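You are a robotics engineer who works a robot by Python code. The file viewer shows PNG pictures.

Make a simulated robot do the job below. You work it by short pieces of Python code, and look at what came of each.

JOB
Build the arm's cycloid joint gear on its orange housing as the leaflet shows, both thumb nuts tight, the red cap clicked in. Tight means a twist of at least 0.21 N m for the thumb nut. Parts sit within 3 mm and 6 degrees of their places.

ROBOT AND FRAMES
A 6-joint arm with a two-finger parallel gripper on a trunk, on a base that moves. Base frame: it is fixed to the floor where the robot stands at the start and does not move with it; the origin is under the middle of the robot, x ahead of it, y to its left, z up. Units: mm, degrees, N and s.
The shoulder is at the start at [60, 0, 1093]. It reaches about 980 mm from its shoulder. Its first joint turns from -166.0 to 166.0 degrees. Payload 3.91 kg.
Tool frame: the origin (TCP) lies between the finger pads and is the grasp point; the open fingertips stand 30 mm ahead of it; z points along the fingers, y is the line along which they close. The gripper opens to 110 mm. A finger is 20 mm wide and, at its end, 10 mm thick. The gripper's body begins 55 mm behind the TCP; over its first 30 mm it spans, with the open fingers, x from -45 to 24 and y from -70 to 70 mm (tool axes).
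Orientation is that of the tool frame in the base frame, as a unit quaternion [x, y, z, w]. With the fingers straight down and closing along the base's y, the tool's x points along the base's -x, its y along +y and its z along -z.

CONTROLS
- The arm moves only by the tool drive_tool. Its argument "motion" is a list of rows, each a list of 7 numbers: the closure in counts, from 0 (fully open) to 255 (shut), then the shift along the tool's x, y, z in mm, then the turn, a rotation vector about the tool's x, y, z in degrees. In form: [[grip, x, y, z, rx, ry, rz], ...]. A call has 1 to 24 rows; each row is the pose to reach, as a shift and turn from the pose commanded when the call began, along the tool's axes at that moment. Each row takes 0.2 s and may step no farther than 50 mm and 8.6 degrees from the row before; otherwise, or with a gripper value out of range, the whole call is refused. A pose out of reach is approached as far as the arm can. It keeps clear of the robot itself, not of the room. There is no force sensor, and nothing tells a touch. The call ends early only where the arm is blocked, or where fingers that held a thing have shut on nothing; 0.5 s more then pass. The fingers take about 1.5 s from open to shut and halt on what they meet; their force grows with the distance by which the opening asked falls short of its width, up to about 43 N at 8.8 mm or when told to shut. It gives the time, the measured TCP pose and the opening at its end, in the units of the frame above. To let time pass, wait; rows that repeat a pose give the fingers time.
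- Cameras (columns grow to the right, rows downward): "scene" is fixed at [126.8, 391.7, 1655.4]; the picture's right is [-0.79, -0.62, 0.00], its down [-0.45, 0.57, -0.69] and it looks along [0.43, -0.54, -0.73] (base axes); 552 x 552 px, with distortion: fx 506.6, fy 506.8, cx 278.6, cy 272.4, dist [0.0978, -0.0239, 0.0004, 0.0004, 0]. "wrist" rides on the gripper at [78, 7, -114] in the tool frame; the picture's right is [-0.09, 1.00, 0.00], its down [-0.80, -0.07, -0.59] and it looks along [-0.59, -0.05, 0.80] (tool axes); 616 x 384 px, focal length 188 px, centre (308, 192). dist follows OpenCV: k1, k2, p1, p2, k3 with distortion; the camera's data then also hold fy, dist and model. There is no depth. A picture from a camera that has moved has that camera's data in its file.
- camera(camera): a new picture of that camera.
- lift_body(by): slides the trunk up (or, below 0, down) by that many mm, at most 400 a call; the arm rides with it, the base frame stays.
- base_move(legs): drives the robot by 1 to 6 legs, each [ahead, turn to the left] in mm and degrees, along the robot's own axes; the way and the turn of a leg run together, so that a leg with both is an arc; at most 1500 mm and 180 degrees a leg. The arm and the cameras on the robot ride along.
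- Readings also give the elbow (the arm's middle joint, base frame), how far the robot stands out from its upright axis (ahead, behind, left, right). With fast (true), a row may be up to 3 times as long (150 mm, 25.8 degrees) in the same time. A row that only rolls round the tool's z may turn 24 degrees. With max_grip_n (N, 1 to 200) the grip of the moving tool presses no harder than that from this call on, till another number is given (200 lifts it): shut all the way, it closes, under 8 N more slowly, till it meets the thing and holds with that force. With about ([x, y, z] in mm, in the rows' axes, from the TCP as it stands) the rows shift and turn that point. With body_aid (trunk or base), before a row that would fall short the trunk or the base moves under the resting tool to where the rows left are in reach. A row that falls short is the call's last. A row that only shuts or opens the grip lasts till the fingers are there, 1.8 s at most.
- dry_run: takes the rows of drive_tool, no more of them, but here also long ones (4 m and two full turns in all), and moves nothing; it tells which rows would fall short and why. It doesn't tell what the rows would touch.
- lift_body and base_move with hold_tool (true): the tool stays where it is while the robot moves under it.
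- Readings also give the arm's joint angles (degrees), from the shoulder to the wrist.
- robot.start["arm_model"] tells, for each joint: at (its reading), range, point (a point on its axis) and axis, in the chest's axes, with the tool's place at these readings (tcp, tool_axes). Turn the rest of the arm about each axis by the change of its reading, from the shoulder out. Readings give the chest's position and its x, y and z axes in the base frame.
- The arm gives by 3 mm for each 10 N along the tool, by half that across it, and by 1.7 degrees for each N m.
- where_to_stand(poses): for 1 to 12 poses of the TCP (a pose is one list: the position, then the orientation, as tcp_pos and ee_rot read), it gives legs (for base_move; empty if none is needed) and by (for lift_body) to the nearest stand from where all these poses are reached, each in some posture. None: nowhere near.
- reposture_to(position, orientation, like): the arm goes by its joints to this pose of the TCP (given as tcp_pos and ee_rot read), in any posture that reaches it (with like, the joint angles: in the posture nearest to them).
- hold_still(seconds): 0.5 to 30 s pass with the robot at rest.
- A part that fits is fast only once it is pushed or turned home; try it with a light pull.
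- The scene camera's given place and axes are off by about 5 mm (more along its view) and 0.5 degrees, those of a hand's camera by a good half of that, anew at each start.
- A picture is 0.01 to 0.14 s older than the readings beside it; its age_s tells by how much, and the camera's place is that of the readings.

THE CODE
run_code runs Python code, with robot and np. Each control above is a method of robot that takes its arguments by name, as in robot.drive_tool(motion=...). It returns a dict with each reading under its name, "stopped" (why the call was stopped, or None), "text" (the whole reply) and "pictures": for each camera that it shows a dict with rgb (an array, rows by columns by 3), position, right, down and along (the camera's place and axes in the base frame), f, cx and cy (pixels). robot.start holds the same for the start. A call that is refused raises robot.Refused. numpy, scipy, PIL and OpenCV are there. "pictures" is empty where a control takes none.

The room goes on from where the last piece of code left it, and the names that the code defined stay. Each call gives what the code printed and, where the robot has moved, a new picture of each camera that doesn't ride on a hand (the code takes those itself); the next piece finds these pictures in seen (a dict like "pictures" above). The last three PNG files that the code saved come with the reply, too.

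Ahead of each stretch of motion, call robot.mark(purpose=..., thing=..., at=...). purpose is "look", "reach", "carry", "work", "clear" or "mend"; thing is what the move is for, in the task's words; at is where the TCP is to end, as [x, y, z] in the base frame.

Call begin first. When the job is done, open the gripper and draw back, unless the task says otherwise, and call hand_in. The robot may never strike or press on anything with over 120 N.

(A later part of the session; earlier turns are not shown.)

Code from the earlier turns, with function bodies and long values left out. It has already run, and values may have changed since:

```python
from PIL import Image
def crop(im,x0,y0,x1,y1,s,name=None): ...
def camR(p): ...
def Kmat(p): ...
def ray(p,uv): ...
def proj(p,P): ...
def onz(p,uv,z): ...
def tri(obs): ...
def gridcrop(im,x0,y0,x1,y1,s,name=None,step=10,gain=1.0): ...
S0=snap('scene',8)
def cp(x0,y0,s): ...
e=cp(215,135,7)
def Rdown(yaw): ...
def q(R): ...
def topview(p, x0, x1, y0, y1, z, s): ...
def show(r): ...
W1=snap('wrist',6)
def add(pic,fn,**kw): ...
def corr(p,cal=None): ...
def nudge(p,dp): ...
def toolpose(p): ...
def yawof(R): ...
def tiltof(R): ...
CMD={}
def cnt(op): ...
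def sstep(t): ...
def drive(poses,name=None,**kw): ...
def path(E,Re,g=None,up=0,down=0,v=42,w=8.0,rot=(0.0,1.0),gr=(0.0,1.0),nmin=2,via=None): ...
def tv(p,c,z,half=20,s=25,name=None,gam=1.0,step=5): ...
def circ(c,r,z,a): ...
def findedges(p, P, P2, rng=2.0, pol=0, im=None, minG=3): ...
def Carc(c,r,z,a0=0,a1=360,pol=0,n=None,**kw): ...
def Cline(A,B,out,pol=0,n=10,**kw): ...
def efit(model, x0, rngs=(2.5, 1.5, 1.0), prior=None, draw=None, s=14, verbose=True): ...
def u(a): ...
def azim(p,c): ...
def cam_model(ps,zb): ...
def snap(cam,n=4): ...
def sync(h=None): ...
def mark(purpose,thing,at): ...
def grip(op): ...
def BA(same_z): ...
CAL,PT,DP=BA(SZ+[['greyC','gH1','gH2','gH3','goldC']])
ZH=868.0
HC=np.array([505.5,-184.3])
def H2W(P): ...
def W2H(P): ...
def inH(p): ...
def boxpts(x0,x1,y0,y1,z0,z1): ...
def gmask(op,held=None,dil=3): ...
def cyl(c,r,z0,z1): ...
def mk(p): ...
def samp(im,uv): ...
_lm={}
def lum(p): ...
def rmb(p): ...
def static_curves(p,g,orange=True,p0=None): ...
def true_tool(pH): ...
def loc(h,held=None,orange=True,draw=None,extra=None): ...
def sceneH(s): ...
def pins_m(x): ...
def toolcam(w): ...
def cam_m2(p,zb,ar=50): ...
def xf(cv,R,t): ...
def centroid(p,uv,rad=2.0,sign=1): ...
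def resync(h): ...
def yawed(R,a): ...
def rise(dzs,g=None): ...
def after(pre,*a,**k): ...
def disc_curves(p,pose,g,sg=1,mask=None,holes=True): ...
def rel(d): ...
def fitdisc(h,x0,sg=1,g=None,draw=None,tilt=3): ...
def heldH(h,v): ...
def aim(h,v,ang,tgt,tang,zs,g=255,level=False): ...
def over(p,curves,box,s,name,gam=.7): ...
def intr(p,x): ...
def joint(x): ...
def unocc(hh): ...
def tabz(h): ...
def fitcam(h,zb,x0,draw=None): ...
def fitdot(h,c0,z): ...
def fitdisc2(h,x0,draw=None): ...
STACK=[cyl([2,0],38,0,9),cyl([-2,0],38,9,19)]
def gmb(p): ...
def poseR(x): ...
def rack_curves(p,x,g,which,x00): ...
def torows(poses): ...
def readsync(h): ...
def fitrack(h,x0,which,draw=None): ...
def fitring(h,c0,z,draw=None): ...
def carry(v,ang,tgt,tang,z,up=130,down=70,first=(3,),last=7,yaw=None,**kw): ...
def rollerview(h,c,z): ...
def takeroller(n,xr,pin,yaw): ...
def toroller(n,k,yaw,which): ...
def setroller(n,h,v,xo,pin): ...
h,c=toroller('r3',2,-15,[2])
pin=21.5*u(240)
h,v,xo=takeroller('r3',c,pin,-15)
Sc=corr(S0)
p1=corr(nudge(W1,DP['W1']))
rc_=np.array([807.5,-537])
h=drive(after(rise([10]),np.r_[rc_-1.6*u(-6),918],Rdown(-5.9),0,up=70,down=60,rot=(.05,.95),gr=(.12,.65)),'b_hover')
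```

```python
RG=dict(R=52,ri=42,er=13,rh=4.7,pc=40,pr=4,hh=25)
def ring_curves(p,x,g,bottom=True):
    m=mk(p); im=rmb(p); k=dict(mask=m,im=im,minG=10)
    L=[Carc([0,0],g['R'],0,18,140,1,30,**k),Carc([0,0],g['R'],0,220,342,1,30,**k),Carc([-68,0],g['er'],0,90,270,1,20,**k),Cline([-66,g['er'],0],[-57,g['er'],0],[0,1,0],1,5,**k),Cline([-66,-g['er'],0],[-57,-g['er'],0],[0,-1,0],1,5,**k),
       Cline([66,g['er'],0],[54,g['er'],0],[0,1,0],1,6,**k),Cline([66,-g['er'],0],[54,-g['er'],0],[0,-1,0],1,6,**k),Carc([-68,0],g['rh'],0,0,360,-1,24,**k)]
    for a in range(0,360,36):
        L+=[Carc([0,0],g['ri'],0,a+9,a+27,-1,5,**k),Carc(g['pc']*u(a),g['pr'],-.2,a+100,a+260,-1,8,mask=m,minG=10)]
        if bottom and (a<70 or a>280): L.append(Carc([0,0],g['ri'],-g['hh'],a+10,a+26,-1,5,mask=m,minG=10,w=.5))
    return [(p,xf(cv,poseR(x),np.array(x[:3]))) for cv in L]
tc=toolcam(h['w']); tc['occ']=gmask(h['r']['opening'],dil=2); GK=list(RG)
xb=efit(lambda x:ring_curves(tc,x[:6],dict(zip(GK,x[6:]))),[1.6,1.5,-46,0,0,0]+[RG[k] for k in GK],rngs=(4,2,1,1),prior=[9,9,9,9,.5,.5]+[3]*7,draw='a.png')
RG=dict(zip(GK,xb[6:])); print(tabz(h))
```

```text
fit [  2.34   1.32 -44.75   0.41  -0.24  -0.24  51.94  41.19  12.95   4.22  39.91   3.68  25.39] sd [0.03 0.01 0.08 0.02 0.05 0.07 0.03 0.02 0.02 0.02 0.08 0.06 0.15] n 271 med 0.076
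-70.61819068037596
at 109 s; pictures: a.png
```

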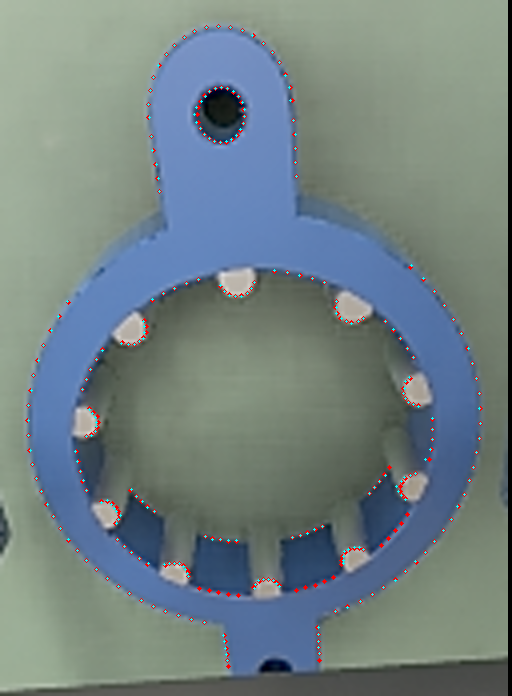

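```python
def fitringB(h,x0,draw=None,tilt=.5,bottom=False):
    tc=toolcam(h['w']); tc['occ']=gmask(h['r']['opening'],dil=2)
    return efit(lambda x:ring_curves(tc,x,RG,bottom),x0,rngs=(4,2,1,1),prior=[9,9,9,9,tilt,tilt],draw=draw)
Rn=yawed(CMD['R'],.4); dxy=[xb[0]-1.6,xb[1]+.1]
h=drive([(rel(dxy+[dz]),Rn,0) for dz in(-6,-16,-27,-33.4)],'b_at')
xb=fitringB(h,[1.6,0,-11.5,0,0,0])
if abs(xb[0]-1.6)<2 and abs(xb[1])<2 and -14<xb[2]<-9:
    h=drive(grip(0),'b_grip',max_grip_n=40); xb=fitringB(h,xb)
    if 100<h['r']['opening']<106:
        v=np.r_[xb[:2],xb[2]-25.7]; readsync(h)
        ps=carry(v,xb[3],[0,0],0,51,up=130,down=60,first=(3,12))
        mark('carry','blue ring',np.r_[HC,ZH-v[2]])
        h=drive(ps,'b_over')
        HELDB=[cyl([-2,0],54,10,38),boxpts(-85,83,-15,15,10,38)]
        p=loc(h,HELDB,extra=STACK,draw='c.png'); xb2=fitringB(h,xb,'b.png',3); print(heldH(h,v))
        gridcrop(h['w']['rgb'],210,40,410,225,7,'a.png')
```

```text
b_at t 110.6 tool [ 806.3  -535.78  884.5 ] yaw -5.56 tilt [-0.19  0.2 ] | minus cmd [-0.49 -0.28 -0.1 ] [ 0.2   0.19 -0.06] | read [-0.2   0.38 -0.2 ] open 109.9 J [16.9, 40.8, 0.0, 84.2, 0.2, 55.2, -7.9] chest z 992.7
fit [  2.02  -0.71 -11.21  -0.05  -0.35  -0.09] sd [0.02 0.03 0.06 0.03 0.08 0.1 ] n 194 med 0.124
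b_grip t 111.6 tool [ 805.95 -534.8   884.84] yaw -5.54 tilt [-0.17  0.18] | minus cmd [-0.83  0.7   0.24] [ 0.18  0.17 -0.04] | read [-0.45 -1.6  -0.44] open 103.8 J [16.9, 40.8, 0.0, 84.1, 0.2, 55.3, -7.8] chest z 992.7
fit [  1.86  -0.12 -11.77  -0.06  -0.2   -0.06] sd [0.03 0.03 0.07 0.03 0.09 0.11] n 190 med 0.134
[(376, 268, 19), (376, 268, 28), (376, 268, 50), (362, 258, 85), (335, 239, 107), (305, 217, 120), (273, 195, 128), (241, 172, 134), (208, 149, 137), (176, 126, 139), (143, 103, 140), (111, 80, 140), (78, 57, 138), (46, 34, 133), (15, 12, 123), (-1, 1, 107), (-2, 0, 95), (-2, 0, 88)]
b_over t 115.6 tool [ 505.85 -182.62  958.15] yaw -85.08 tilt [-0.16 -0.11] | minus cmd [ 0.39 -0.18  1.69] [-0.11  0.16 -0.15] | read [-1.15 -0.78  0.65] open 103.8 J [-31.9, 4.4, 0.0, 128.6, 0.1, 47.2, 120.5] chest z 992.7
fit [ 0.01 -0.07 -0.51 -0.04  0.1   0.06] sd [0.32 0.35 0.09 0.08 0.08 0.02] n 96 med 0.082
true tool [ 505.75 -182.43  957.5 ] inH [-1.84  0.42 89.5 ] yaw -85.03 tilt [-0.21 -0.01] minus cmd [0.3  0.   1.04] read-true [-1.05 -0.97  1.3 ]
fit [  1.95  -0.11 -11.33   0.01  -0.23  -0.54] sd [0.04 0.04 0.12 0.05 0.19 0.22] n 195 med 0.196
[ 0.02  0.15 52.04]
at 116 s; pictures: scene, c.png, b.png, a.png
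```

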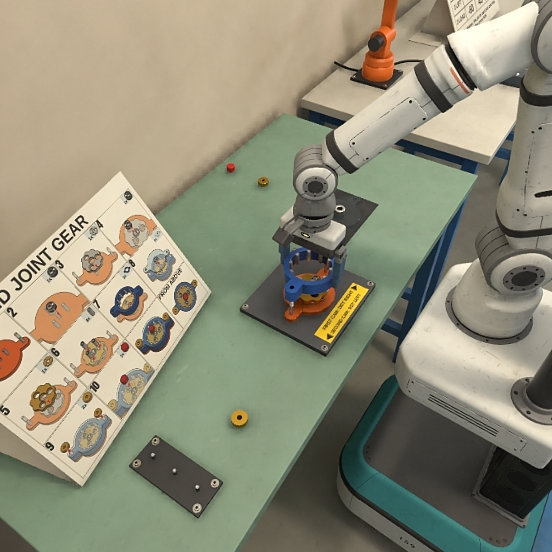

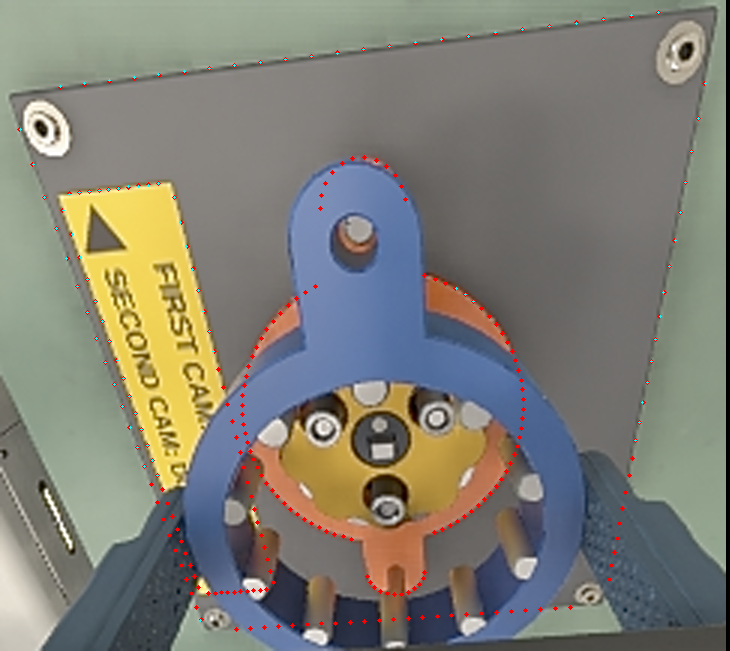

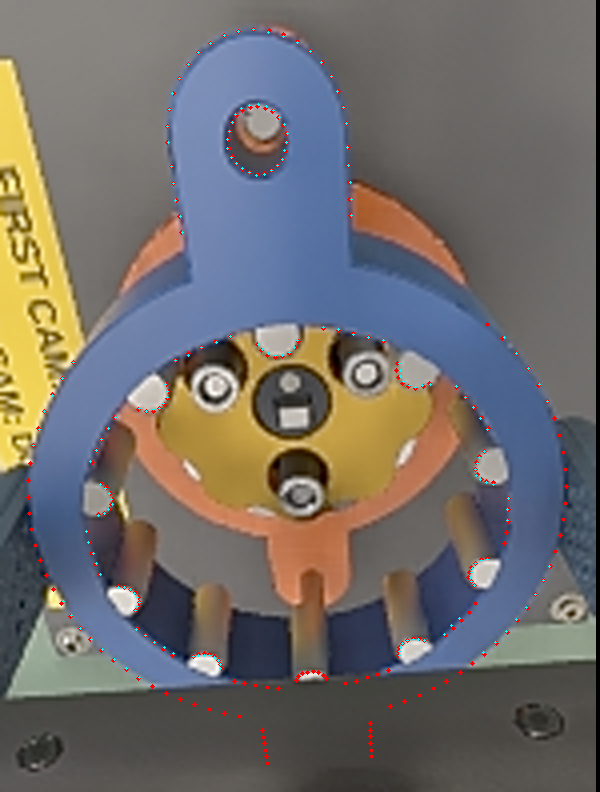

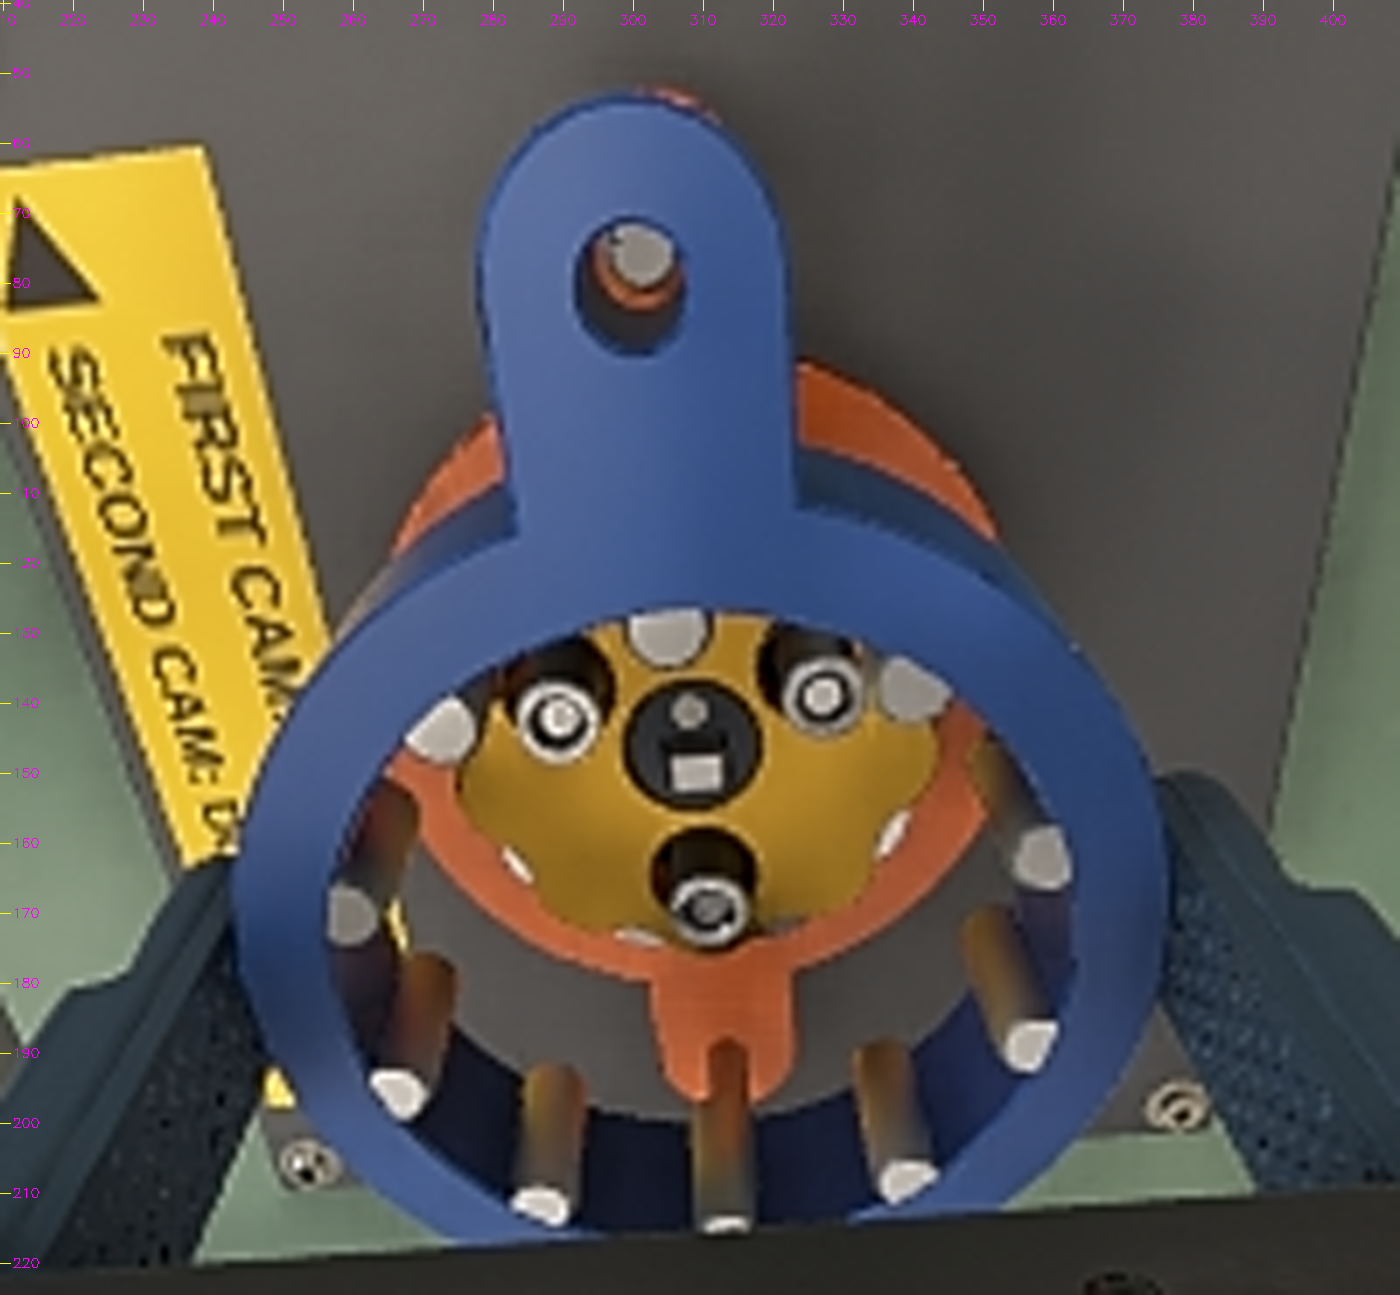

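```python
h=drive(aim(h,v,0.0,[0,0],0,[47,43.5,40,36]),'b_in')
p=loc(h,HELDB,extra=STACK); xb2=fitringB(h,xb,None,3); zz=heldH(h,v); print(zz)
if zz[2]<37.6 and abs(xb2[2]-xb[2])<1.2 and np.abs(xb2[4:]).max()<1.5:
    h=drive(aim(h,v,None,zz[:2]/2,0,[28,21,17,13,9,5,1,-2]),'b_down')
    p=loc(h,HELDB,extra=STACK,orange=False); xb2=fitringB(h,xb,None,3); zz=heldH(h,v); print(zz)
gridcrop(h['w']['rgb'],210,40,410,225,7,'a.png')
```

```text
held now [ 0.02  0.15 52.04] turn 0.03
b_in t 116.7 tool [ 505.04 -181.99  942.56] yaw -84.98 tilt [-0.23 -0.05] | minus cmd [-0.56  0.44  1.1 ] [-0.03  0.02  0.02] | read [-0.24 -0.71 -0.26] open 103.8 J [-31.9, 6.1, 0.0, 129.7, 0.0, 44.4, 120.5] chest z 992.7
fit [ 0.15  1.67 -1.22 -0.11 -0.05 -0.  ] sd [0.24 0.34 0.07 0.08 0.07 0.02] n 91 med 0.073
true tool [ 506.5  -182.1   941.42] inH [-2.11  1.19 73.42] yaw -84.98 tilt [-0.34 -0.1 ] minus cmd [ 0.9   0.33 -0.04] read-true [-1.7  -0.6   0.88]
fit [  1.95  -0.13 -11.33   0.01  -0.25  -0.56] sd [0.03 0.04 0.1  0.04 0.17 0.18] n 195 med 0.169
[-0.2   0.84 35.96]
held now [-0.2   0.84 35.96] turn 0.00
b_down t 118.5 tool [ 506.11 -182.5   907.  ] yaw -85.02 tilt [0.18 0.15] | minus cmd [ 0.02 -0.26  3.53] [ 0.25 -0.53 -0.04] | read [-3.31 -2.3   0.5 ] open 103.8 J [-31.9, 10.0, 0.0, 132.1, 0.0, 37.7, 120.5] chest z 992.9
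fit [ 0.22  0.63 -0.76 -0.32  0.04  0.02] sd [0.26 0.27 0.07 0.07 0.08 0.04] n 78 med 0.089
true tool [ 506.14 -182.64  906.22] inH [-1.6   0.78 38.22] yaw -85.01 tilt [-0.14  0.16] minus cmd [ 0.05 -0.41  2.76] read-true [-3.34 -2.16  1.28]
fit [  1.96  -0.11 -11.12  -0.07  -0.33   0.04] sd [0.05 0.04 0.1  0.05 0.15 0.2 ] n 180 med 0.182
[0.15 0.58 0.75]
at 119 s; pictures: scene, a.png
```

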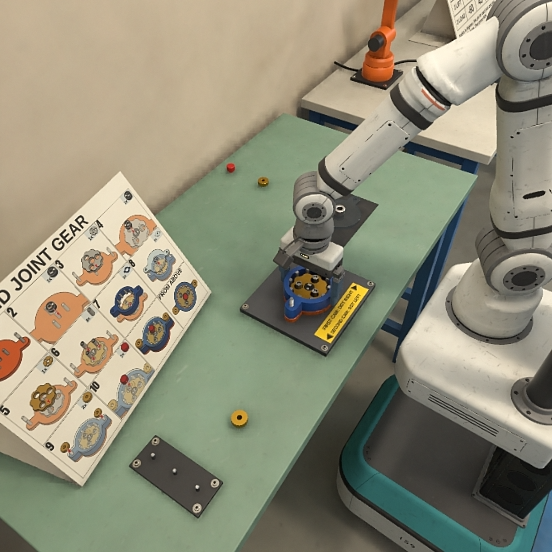

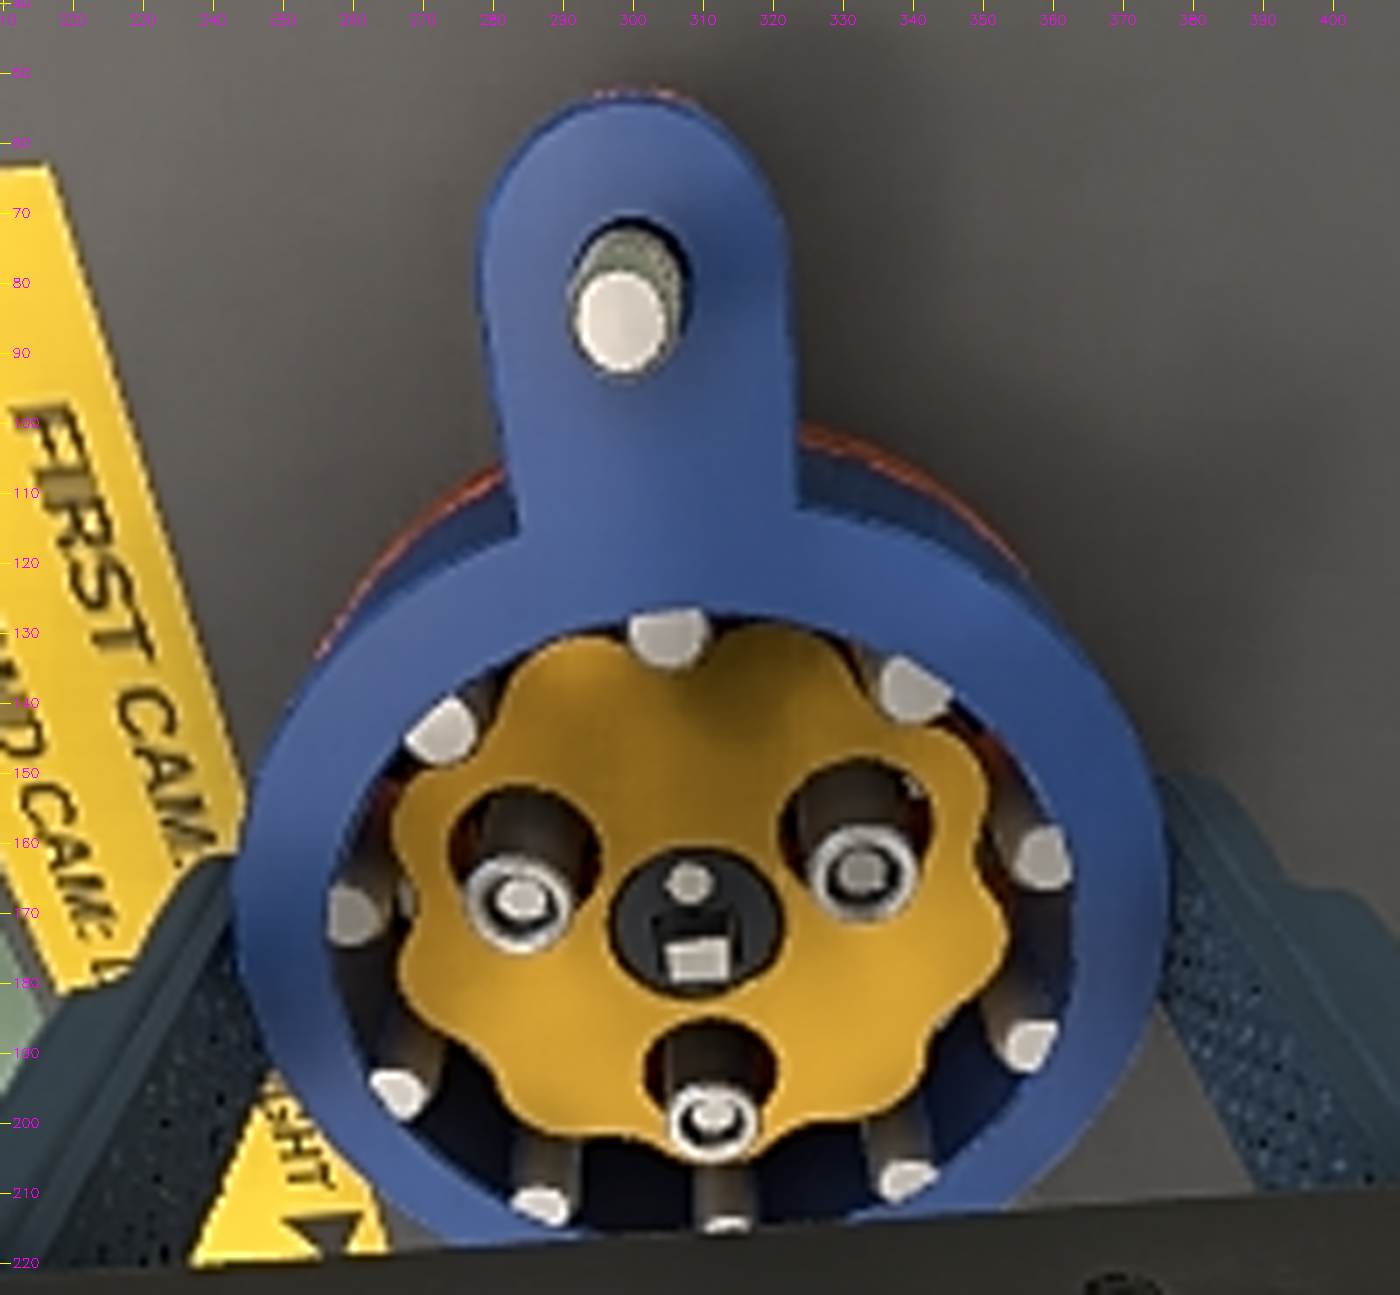

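```python
E1,E2=onz(Sc,e(980,447),850),onz(Sc,e(750,648),850); ac=np.degrees(np.arctan2(*(E1-E2)[1::-1])); print(E1,E2,np.linalg.norm(E1-E2),(E1+E2)/2,ac)
mark('clear','blue ring',CMD['p']+[0,0,30]); drive(grip(110))
cc=PT['covC'][:2]
mark('reach','clear cover',np.r_[cc,888])
ps=after(rise([10,28]),np.r_[cc-1.6*u(ac),916],Rdown(ac),cnt(42),up=60,down=60,gr=(.1,.85)); print([tuple(np.round(W2H(p[0])).astype(int).tolist())+(p[2],) for p in ps])
h=drive(ps,'v_hover')
gridcrop(255*(h['w']['rgb']/255)**.7,210,20,410,225,7,'a.png')
```

```text
[ 604.88 -516.67  850.  ] [ 607.79 -378.85  850.  ] 137.8466378665288 [ 606.33 -447.76  850.  ] -91.21060966354207
None t 119.3 tool [ 505.54 -184.97  903.61] yaw -84.94 tilt [0.19 0.22] | minus cmd [-0.55 -2.73  0.15] [ 0.32 -0.53  0.05] | read [-1.04  1.17  1.09] open 110.1 J [-31.9, 10.2, 0.0, 132.4, 0.0, 37.3, 120.5] chest z 992.7
[(-2, 1, 45, 0.0), (-2, 1, 63, 0.0), (2, 2, 83, 5), (34, 11, 100, 37), (70, 21, 105, 57), (106, 31, 105, 74), (142, 41, 104, 89), (179, 51, 100, 105), (214, 61, 93, 123), (248, 70, 79, 147), (263, 74, 59, 158), (264, 74, 48, 158)]
v_hover t 122.1 tool [ 602.13 -441.02  916.51] yaw -90.99 tilt [0.39 0.17] | minus cmd [-0.32 -0.43  0.51] [ 0.17 -0.39  0.22] | read [-2.23 -0.88 -0.91] open 41.5 J [10.6, 12.2, 0.0, 126.7, 0.4, 40.8, 83.6] chest z 992.7
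at 122 s; pictures: scene, a.png
```

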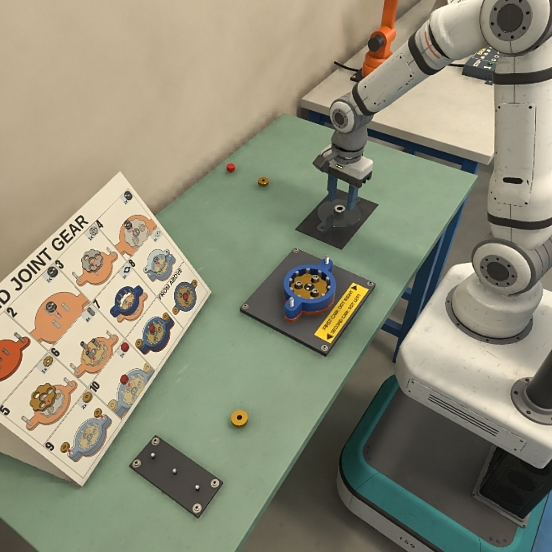

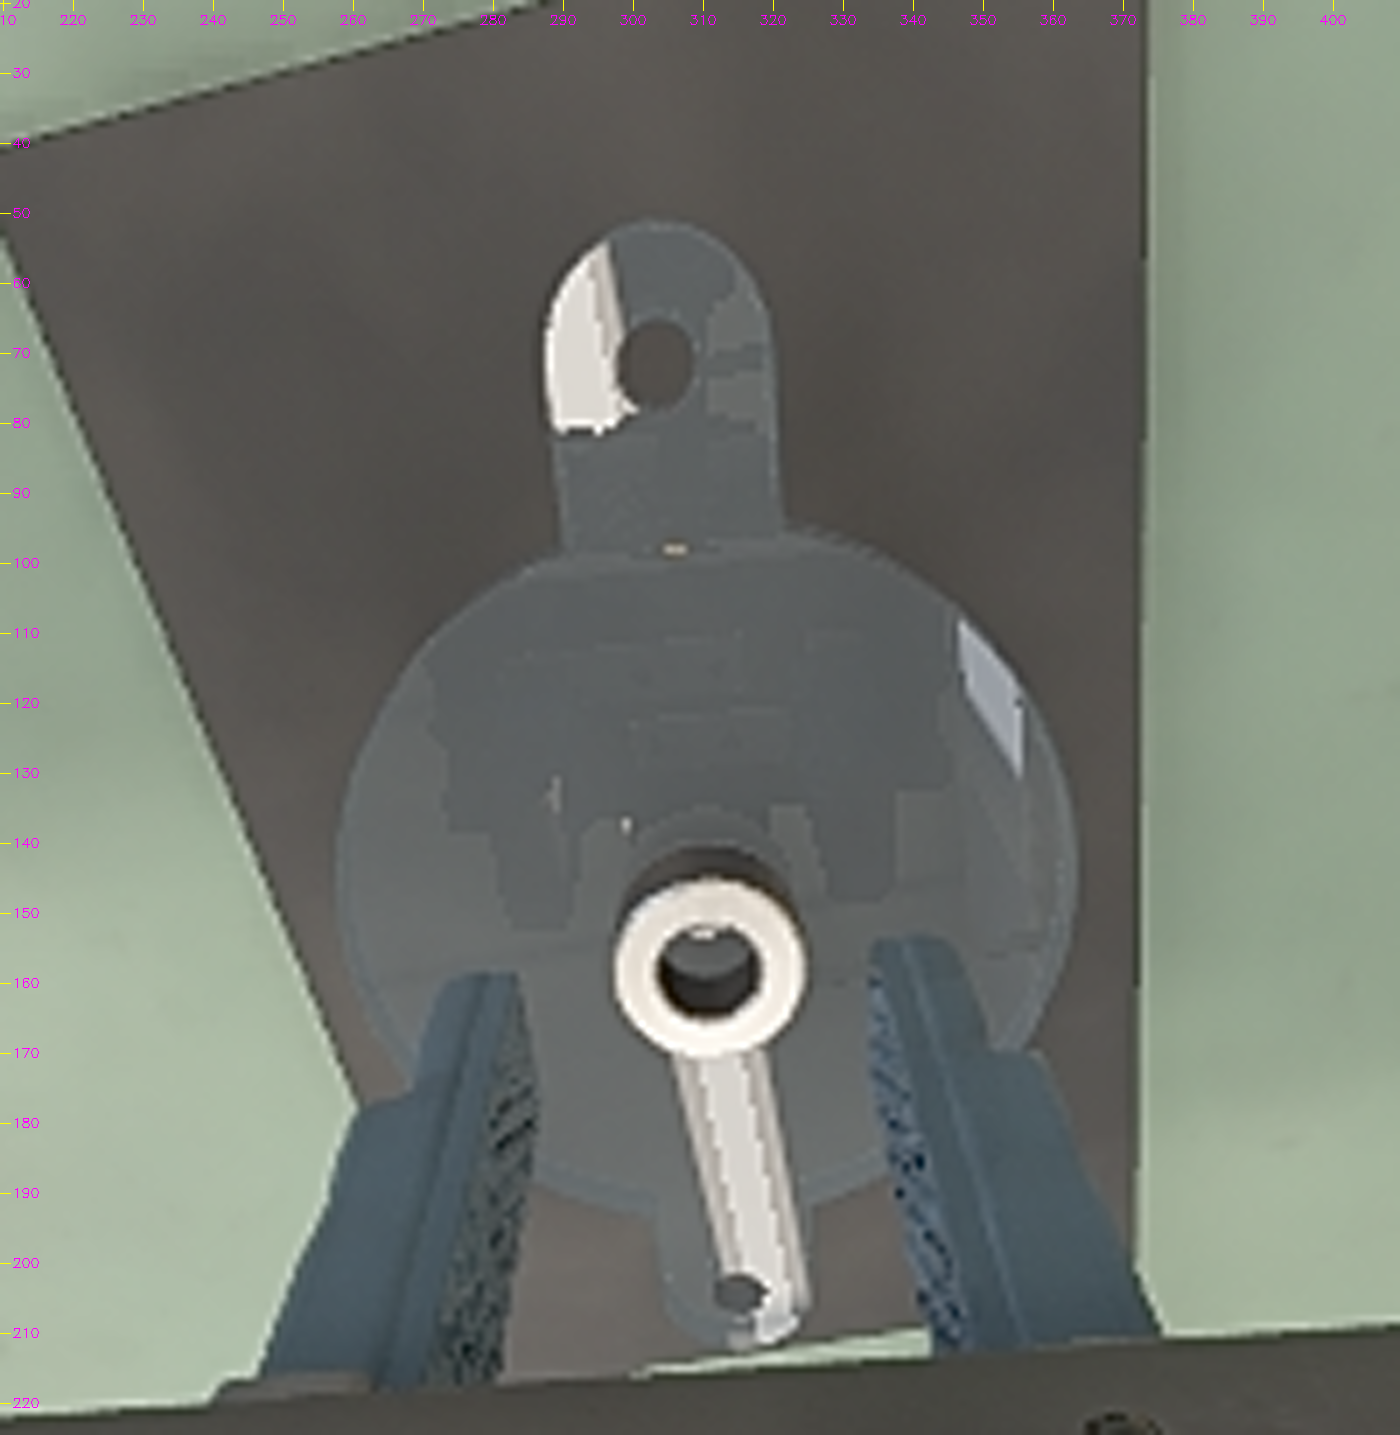

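```python
def blu(p):
    k=('b',id(p['rgb']))
    if k not in _lm: _lm[k]=(p['rgb'],np.ascontiguousarray(p['rgb'][...,2]))
    return _lm[k][1]
CV=dict(R=52,er=13,rh=4.4,ho=13,hi=7,hh=17,th=4)
def cover_curves(p,x,g):
    k=dict(mask=mk(p),im=blu(p),minG=5)
    L=[Carc([0,0],g['R'],0,18,120,-1,30,**k),Carc([0,0],g['R'],0,240,342,-1,30,**k),Carc([0,0],g['R'],-g['th'],145,163,-1,8,**k),Carc([0,0],g['R'],-g['th'],197,215,-1,8,**k),Carc([-68,0],g['er'],0,90,270,-1,20,**k),Carc([68,0],g['er'],0,-90,90,-1,12,**k),
       Cline([-66,g['er'],0],[-55,g['er'],0],[0,1,0],-1,6,**k),Cline([-66,-g['er'],0],[-55,-g['er'],0],[0,-1,0],-1,6,**k),Cline([66,g['er'],0],[54,g['er'],0],[0,1,0],-1,6,**k),Cline([66,-g['er'],0],[54,-g['er'],0],[0,-1,0],-1,6,**k),Carc([-68,0],g['rh'],0,0,360,1,24,**k),
       Carc([0,0],g['ho'],g['hh'],0,360,-1,36,**k),Carc([0,0],g['hi'],g['hh'],0,360,1,24,**k)]
    return [(p,xf(cv,poseR(x),np.array(x[:3]))) for cv in L]
tc=toolcam(h['w']); tc['occ']=gmask(h['r']['opening'],dil=2); GK=list(CV)
xv=efit(lambda x:cover_curves(tc,x[:6],dict(zip(GK,x[6:]))),[1.6,1.8,-65,0,0,0]+[CV[k] for k in GK],rngs=(4,2,1,1),prior=[9,9,9,9,.3,.3]+[3]*7,draw='a.png')
CV=dict(zip(GK,xv[6:])); print(tabz(h))
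```

```text
fit [  1.05   1.11 -59.3   -0.17  -0.66   0.02  51.71  12.68   4.19  12.78   7.2   13.03   3.19] sd [0.08 0.04 0.42 0.06 0.18 0.2  0.12 0.08 0.07 0.07 0.06 0.4  1.36] n 197 med 0.154
-68.70426677399269
at 122 s; pictures: a.png
```

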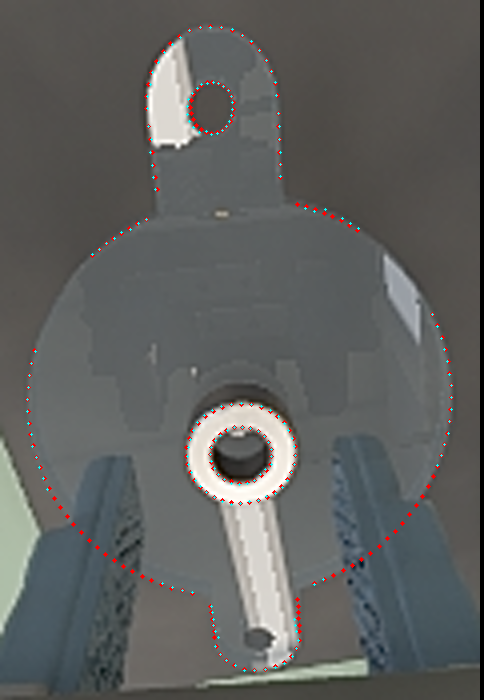

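```python
def fitcover(h,x0,draw=None,tilt=.3):
    tc=toolcam(h['w']); tc['occ']=gmask(h['r']['opening'],dil=2)
    return efit(lambda x:cover_curves(tc,x,CV),x0,rngs=(3,2,1,1),prior=[9,9,9,9,tilt,tilt],draw=draw)
h=drive(path(rel([xv[0]-1.6,xv[1]+.1,-23.5]),CMD['R'],cnt(35),v=14),'v_at')
xv=fitcover(h,[1.6,0,-35.8,0,0,0]); print(tabz(h))
if abs(xv[0]-1.6)<2 and abs(xv[1])<2 and -39<xv[2]<-33.5:
    h=drive(grip(0),'v_grip',max_grip_n=40); xv=fitcover(h,xv,'c.png')
    if 23<h['r']['opening']<28:
        v=np.r_[xv[:2],xv[2]-8.5]; readsync(h)
        ps=carry(v,xv[3],[0,0],0,50,up=120,down=50,first=(3,12))
        mark('carry','clear cover',np.r_[HC,ZH+26-v[2]])
        h=drive(ps,'v_over')
        HELDV=[cyl([-2,0],54,34,46),boxpts(-85,83,-15,15,34,46),cyl([-2,0],14,22,36)]
        ASM=[cyl([0,0],53,0,36),boxpts(-82,82,-14,14,0,46)]
        p=loc(h,HELDV,extra=ASM,orange=False); print(heldH(h,v))
        tc=toolcam(h['w'])
        over(tc,[cv['P'][::2] for _,cv in cover_curves(tc,xv,CV)],(210,40,410,225),7,'a.png')
```

```text
v_at t 123.3 tool [ 604.45 -439.57  892.44] yaw -91.18 tilt [0.28 0.24] | minus cmd [ 0.77  0.5  -0.06] [ 0.24 -0.28  0.03] | read [-2.65 -2.73  1.16] open 35.8 J [10.4, 15.2, 0.0, 127.5, 0.4, 37.0, 84.1] chest z 992.7
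fit [  1.63  -0.99 -35.05   0.08  -0.34   0.34] sd [0.07 0.05 0.13 0.06 0.22 0.24] n 169 med 0.196
-46.01319723313077
v_grip t 124.0 tool [ 602.71 -441.52  891.52] yaw -91.29 tilt [0.27 0.25] | minus cmd [-0.97 -1.45 -0.98] [ 0.25 -0.27 -0.08] | read [-1.31 -1.08  0.98] open 25.1 J [10.5, 15.1, 0.0, 127.6, 0.4, 37.0, 84.0] chest z 992.7
fit [  1.01  -0.29 -34.94   0.05  -0.34   0.47] sd [0.05 0.05 0.11 0.06 0.15 0.21] n 152 med 0.166
[(265, 75, 26), (265, 75, 35), (264, 75, 58), (250, 71, 96), (217, 62, 118), (179, 51, 130), (140, 40, 136), (101, 29, 138), (61, 18, 137), (22, 7, 129), (0, 1, 113), (-1, 0, 100), (-1, 0, 93)]
v_over t 127.1 tool [ 504.62 -183.6   963.26] yaw -85.03 tilt [0.34 0.4 ] | minus cmd [-1.08 -0.33  1.82] [ 0.4  -0.34  0.02] | read [-0.42 -0.3   0.94] open 25.1 J [-31.8, 3.5, 0.0, 128.7, 0.1, 47.3, 120.5] chest z 992.7
fit [-0.37  0.71 -0.76  0.01 -0.06 -0.01] sd [0.21 0.35 0.09 0.08 0.05 0.02] n 124 med 0.079
true tool [ 505.31 -183.3   962.59] inH [-1.02 -0.1  94.59] yaw -85.04 tilt [0.36 0.34] minus cmd [-0.39 -0.03  1.14] read-true [-1.11 -0.6   1.61]
[-0.24 -0.1  51.14]
at 127 s; pictures: scene, c.png, a.png
```

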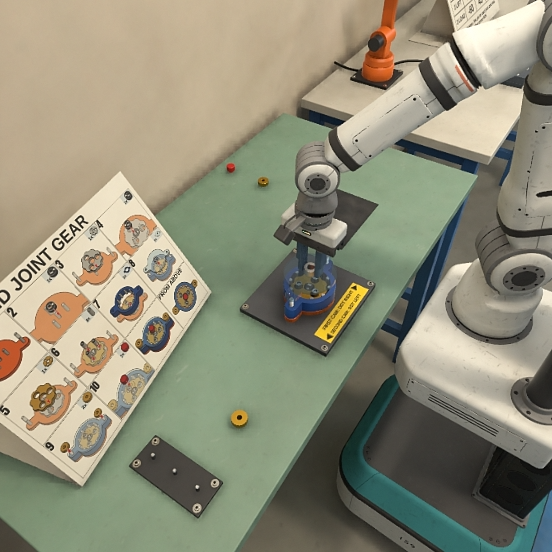

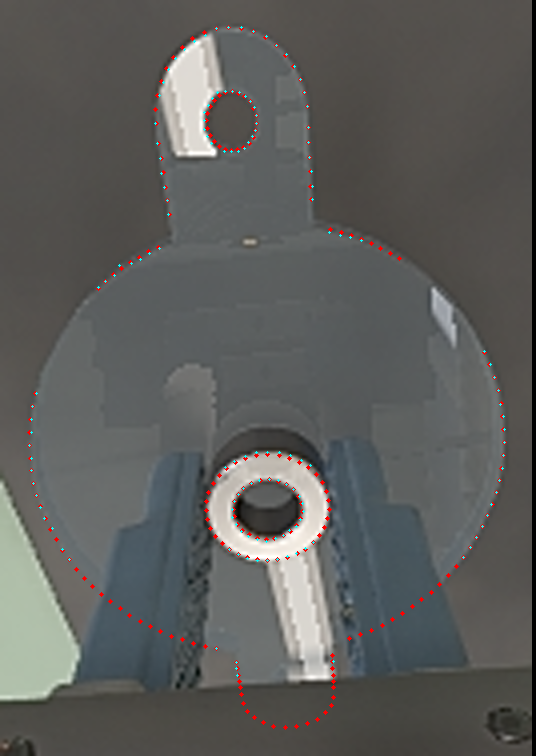

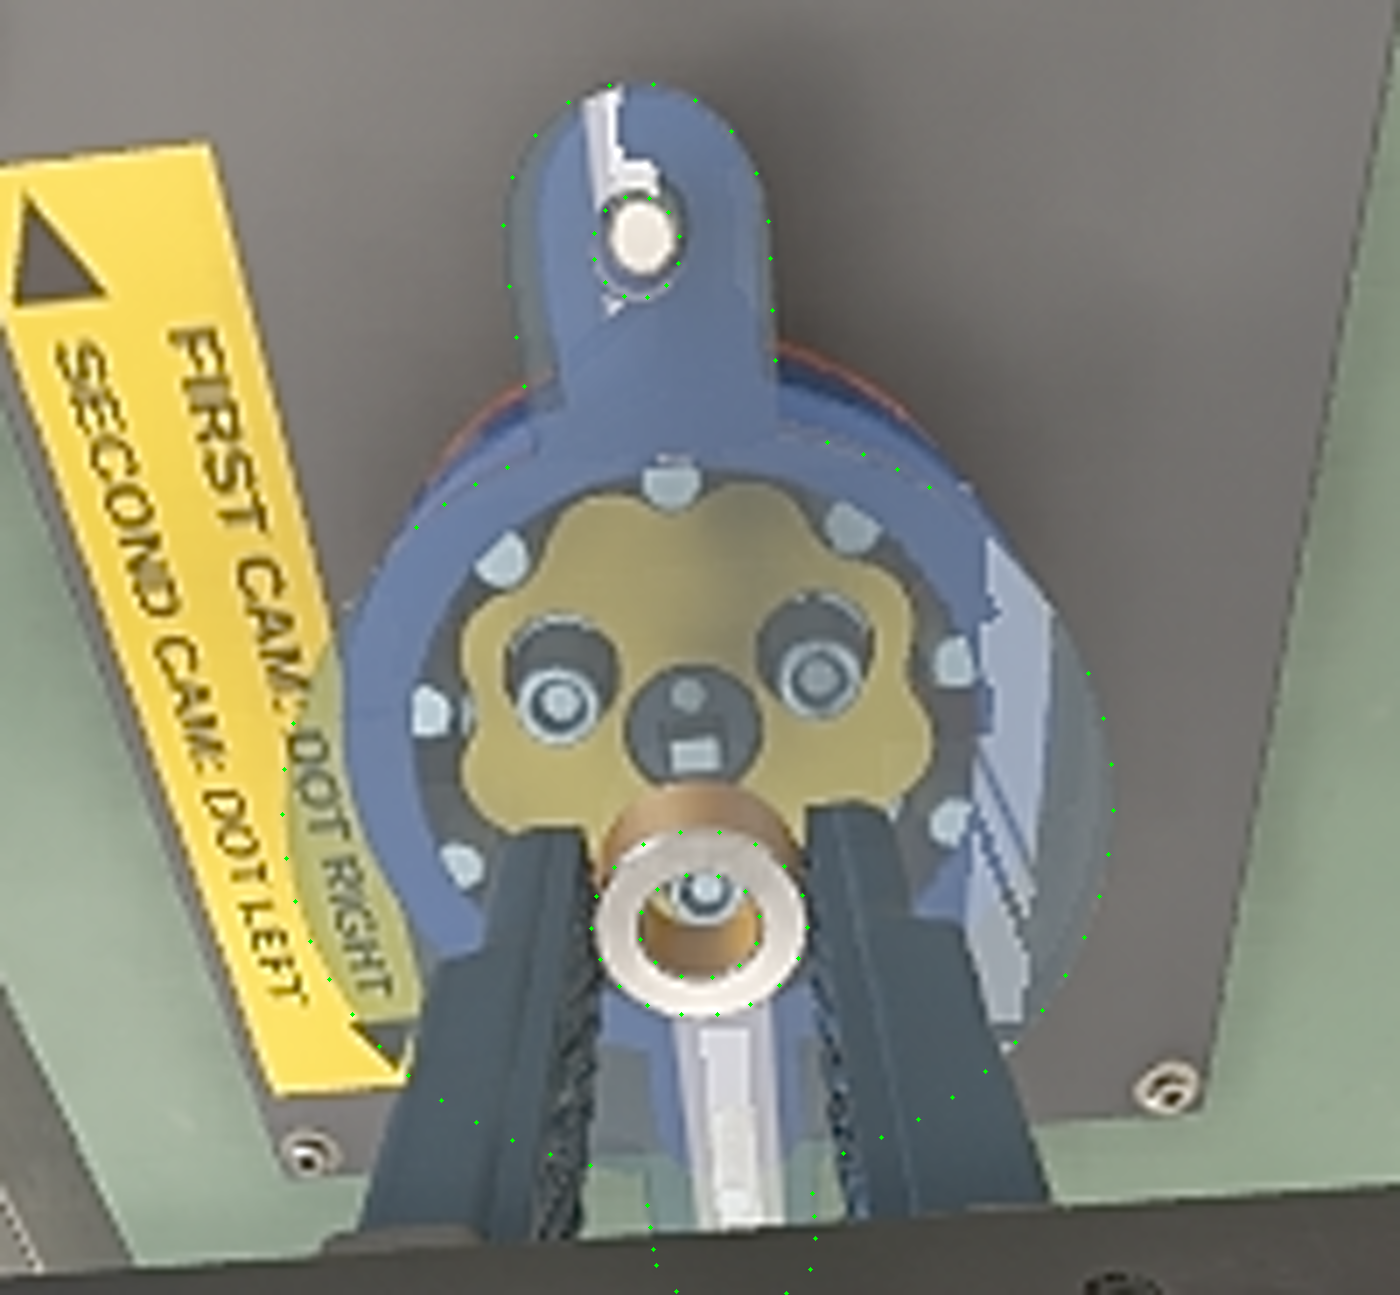

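```python
def fithub(h):
    tc=toolcam(h['w']); z=xv[2]+CV['hh']
    return efit(lambda x:[(tc,Carc(x[:2],x[2],z,0,360,-1,36,minG=12)),(tc,Carc(x[:2],x[3],z,0,360,1,24,minG=12))],list(xv[:2])+[12.8,7.2])
h=drive(aim(h,v,xv[3],[0,0],0,[47,43.5,40,36]),'v_in')
p=loc(h,HELDV,extra=ASM,orange=False); zz=heldH(h,v); print(zz); xh=fithub(h)
if zz[2]<37.5 and np.abs(xh[:2]-xv[:2]).max()<.5:
    h=drive(aim(h,v,None,zz[:2]/2,0,[31,27,24]),'v_down')
    p=loc(h,HELDV,extra=ASM,orange=False); zz=heldH(h,v); print(zz); xh=fithub(h)
tc=toolcam(h['w'])
over(tc,[cv['P'][::2] for _,cv in cover_curves(tc,xv,CV)],(210,40,410,225),7,'a.png')
gridcrop(255*(h['s']['rgb']/255)**.7,275,245,345,325,14,'b.png')
```

```text
held now [-0.24 -0.1  51.14] turn -0.01
v_in t 128.1 tool [ 505.05 -183.61  948.3 ] yaw -85.14 tilt [0.33 0.29] | minus cmd [-0.38 -0.09  0.85] [-0.04  0.03 -0.09] | read [-1.65  0.01 -0.5 ] open 25.1 J [-31.9, 5.1, 0.0, 129.8, 0.1, 44.7, 120.5] chest z 992.7
fit [-0.53  0.94 -0.75 -0.05  0.09  0.06] sd [0.22 0.35 0.09 0.08 0.06 0.02] n 122 med 0.087
true tool [ 505.91 -182.84  947.43] inH [-1.42  0.53 79.43] yaw -85.08 tilt [0.27 0.38] minus cmd [ 0.48  0.68 -0.02] read-true [-2.51 -0.76  0.37]
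[-0.68  0.47 35.98]
fit [ 1.45 -0.11 12.49  7.56] sd [0.04 0.03 0.03 0.03] n 55 med 0.088
held now [-0.68  0.47 35.98] turn 0.00
v_down t 128.9 tool [ 504.8  -184.63  939.21] yaw -85.09 tilt [0.32 0.29] | minus cmd [-0.9  -1.43  3.76] [-0.09 -0.05 -0.01] | read [-1.9  -0.77  0.69] open 25.1 J [-31.7, 6.1, 0.0, 130.4, 0.1, 43.1, 120.3] chest z 992.9
fit [-0.64  1.18 -0.6  -0.12  0.08  0.07] sd [0.17 0.31 0.07 0.08 0.05 0.02] n 114 med 0.074
true tool [ 505.76 -183.75  938.51] inH [-0.52  0.31 70.51] yaw -85.02 tilt [0.19 0.35] minus cmd [ 0.06 -0.56  3.06] read-true [-2.86 -1.65  1.39]
[ 0.23  0.19 27.06]
fit [ 1.38 -0.11 12.47  7.56] sd [0.03 0.02 0.02 0.03] n 54 med 0.072
at 129 s; pictures: scene, a.png, b.png
```

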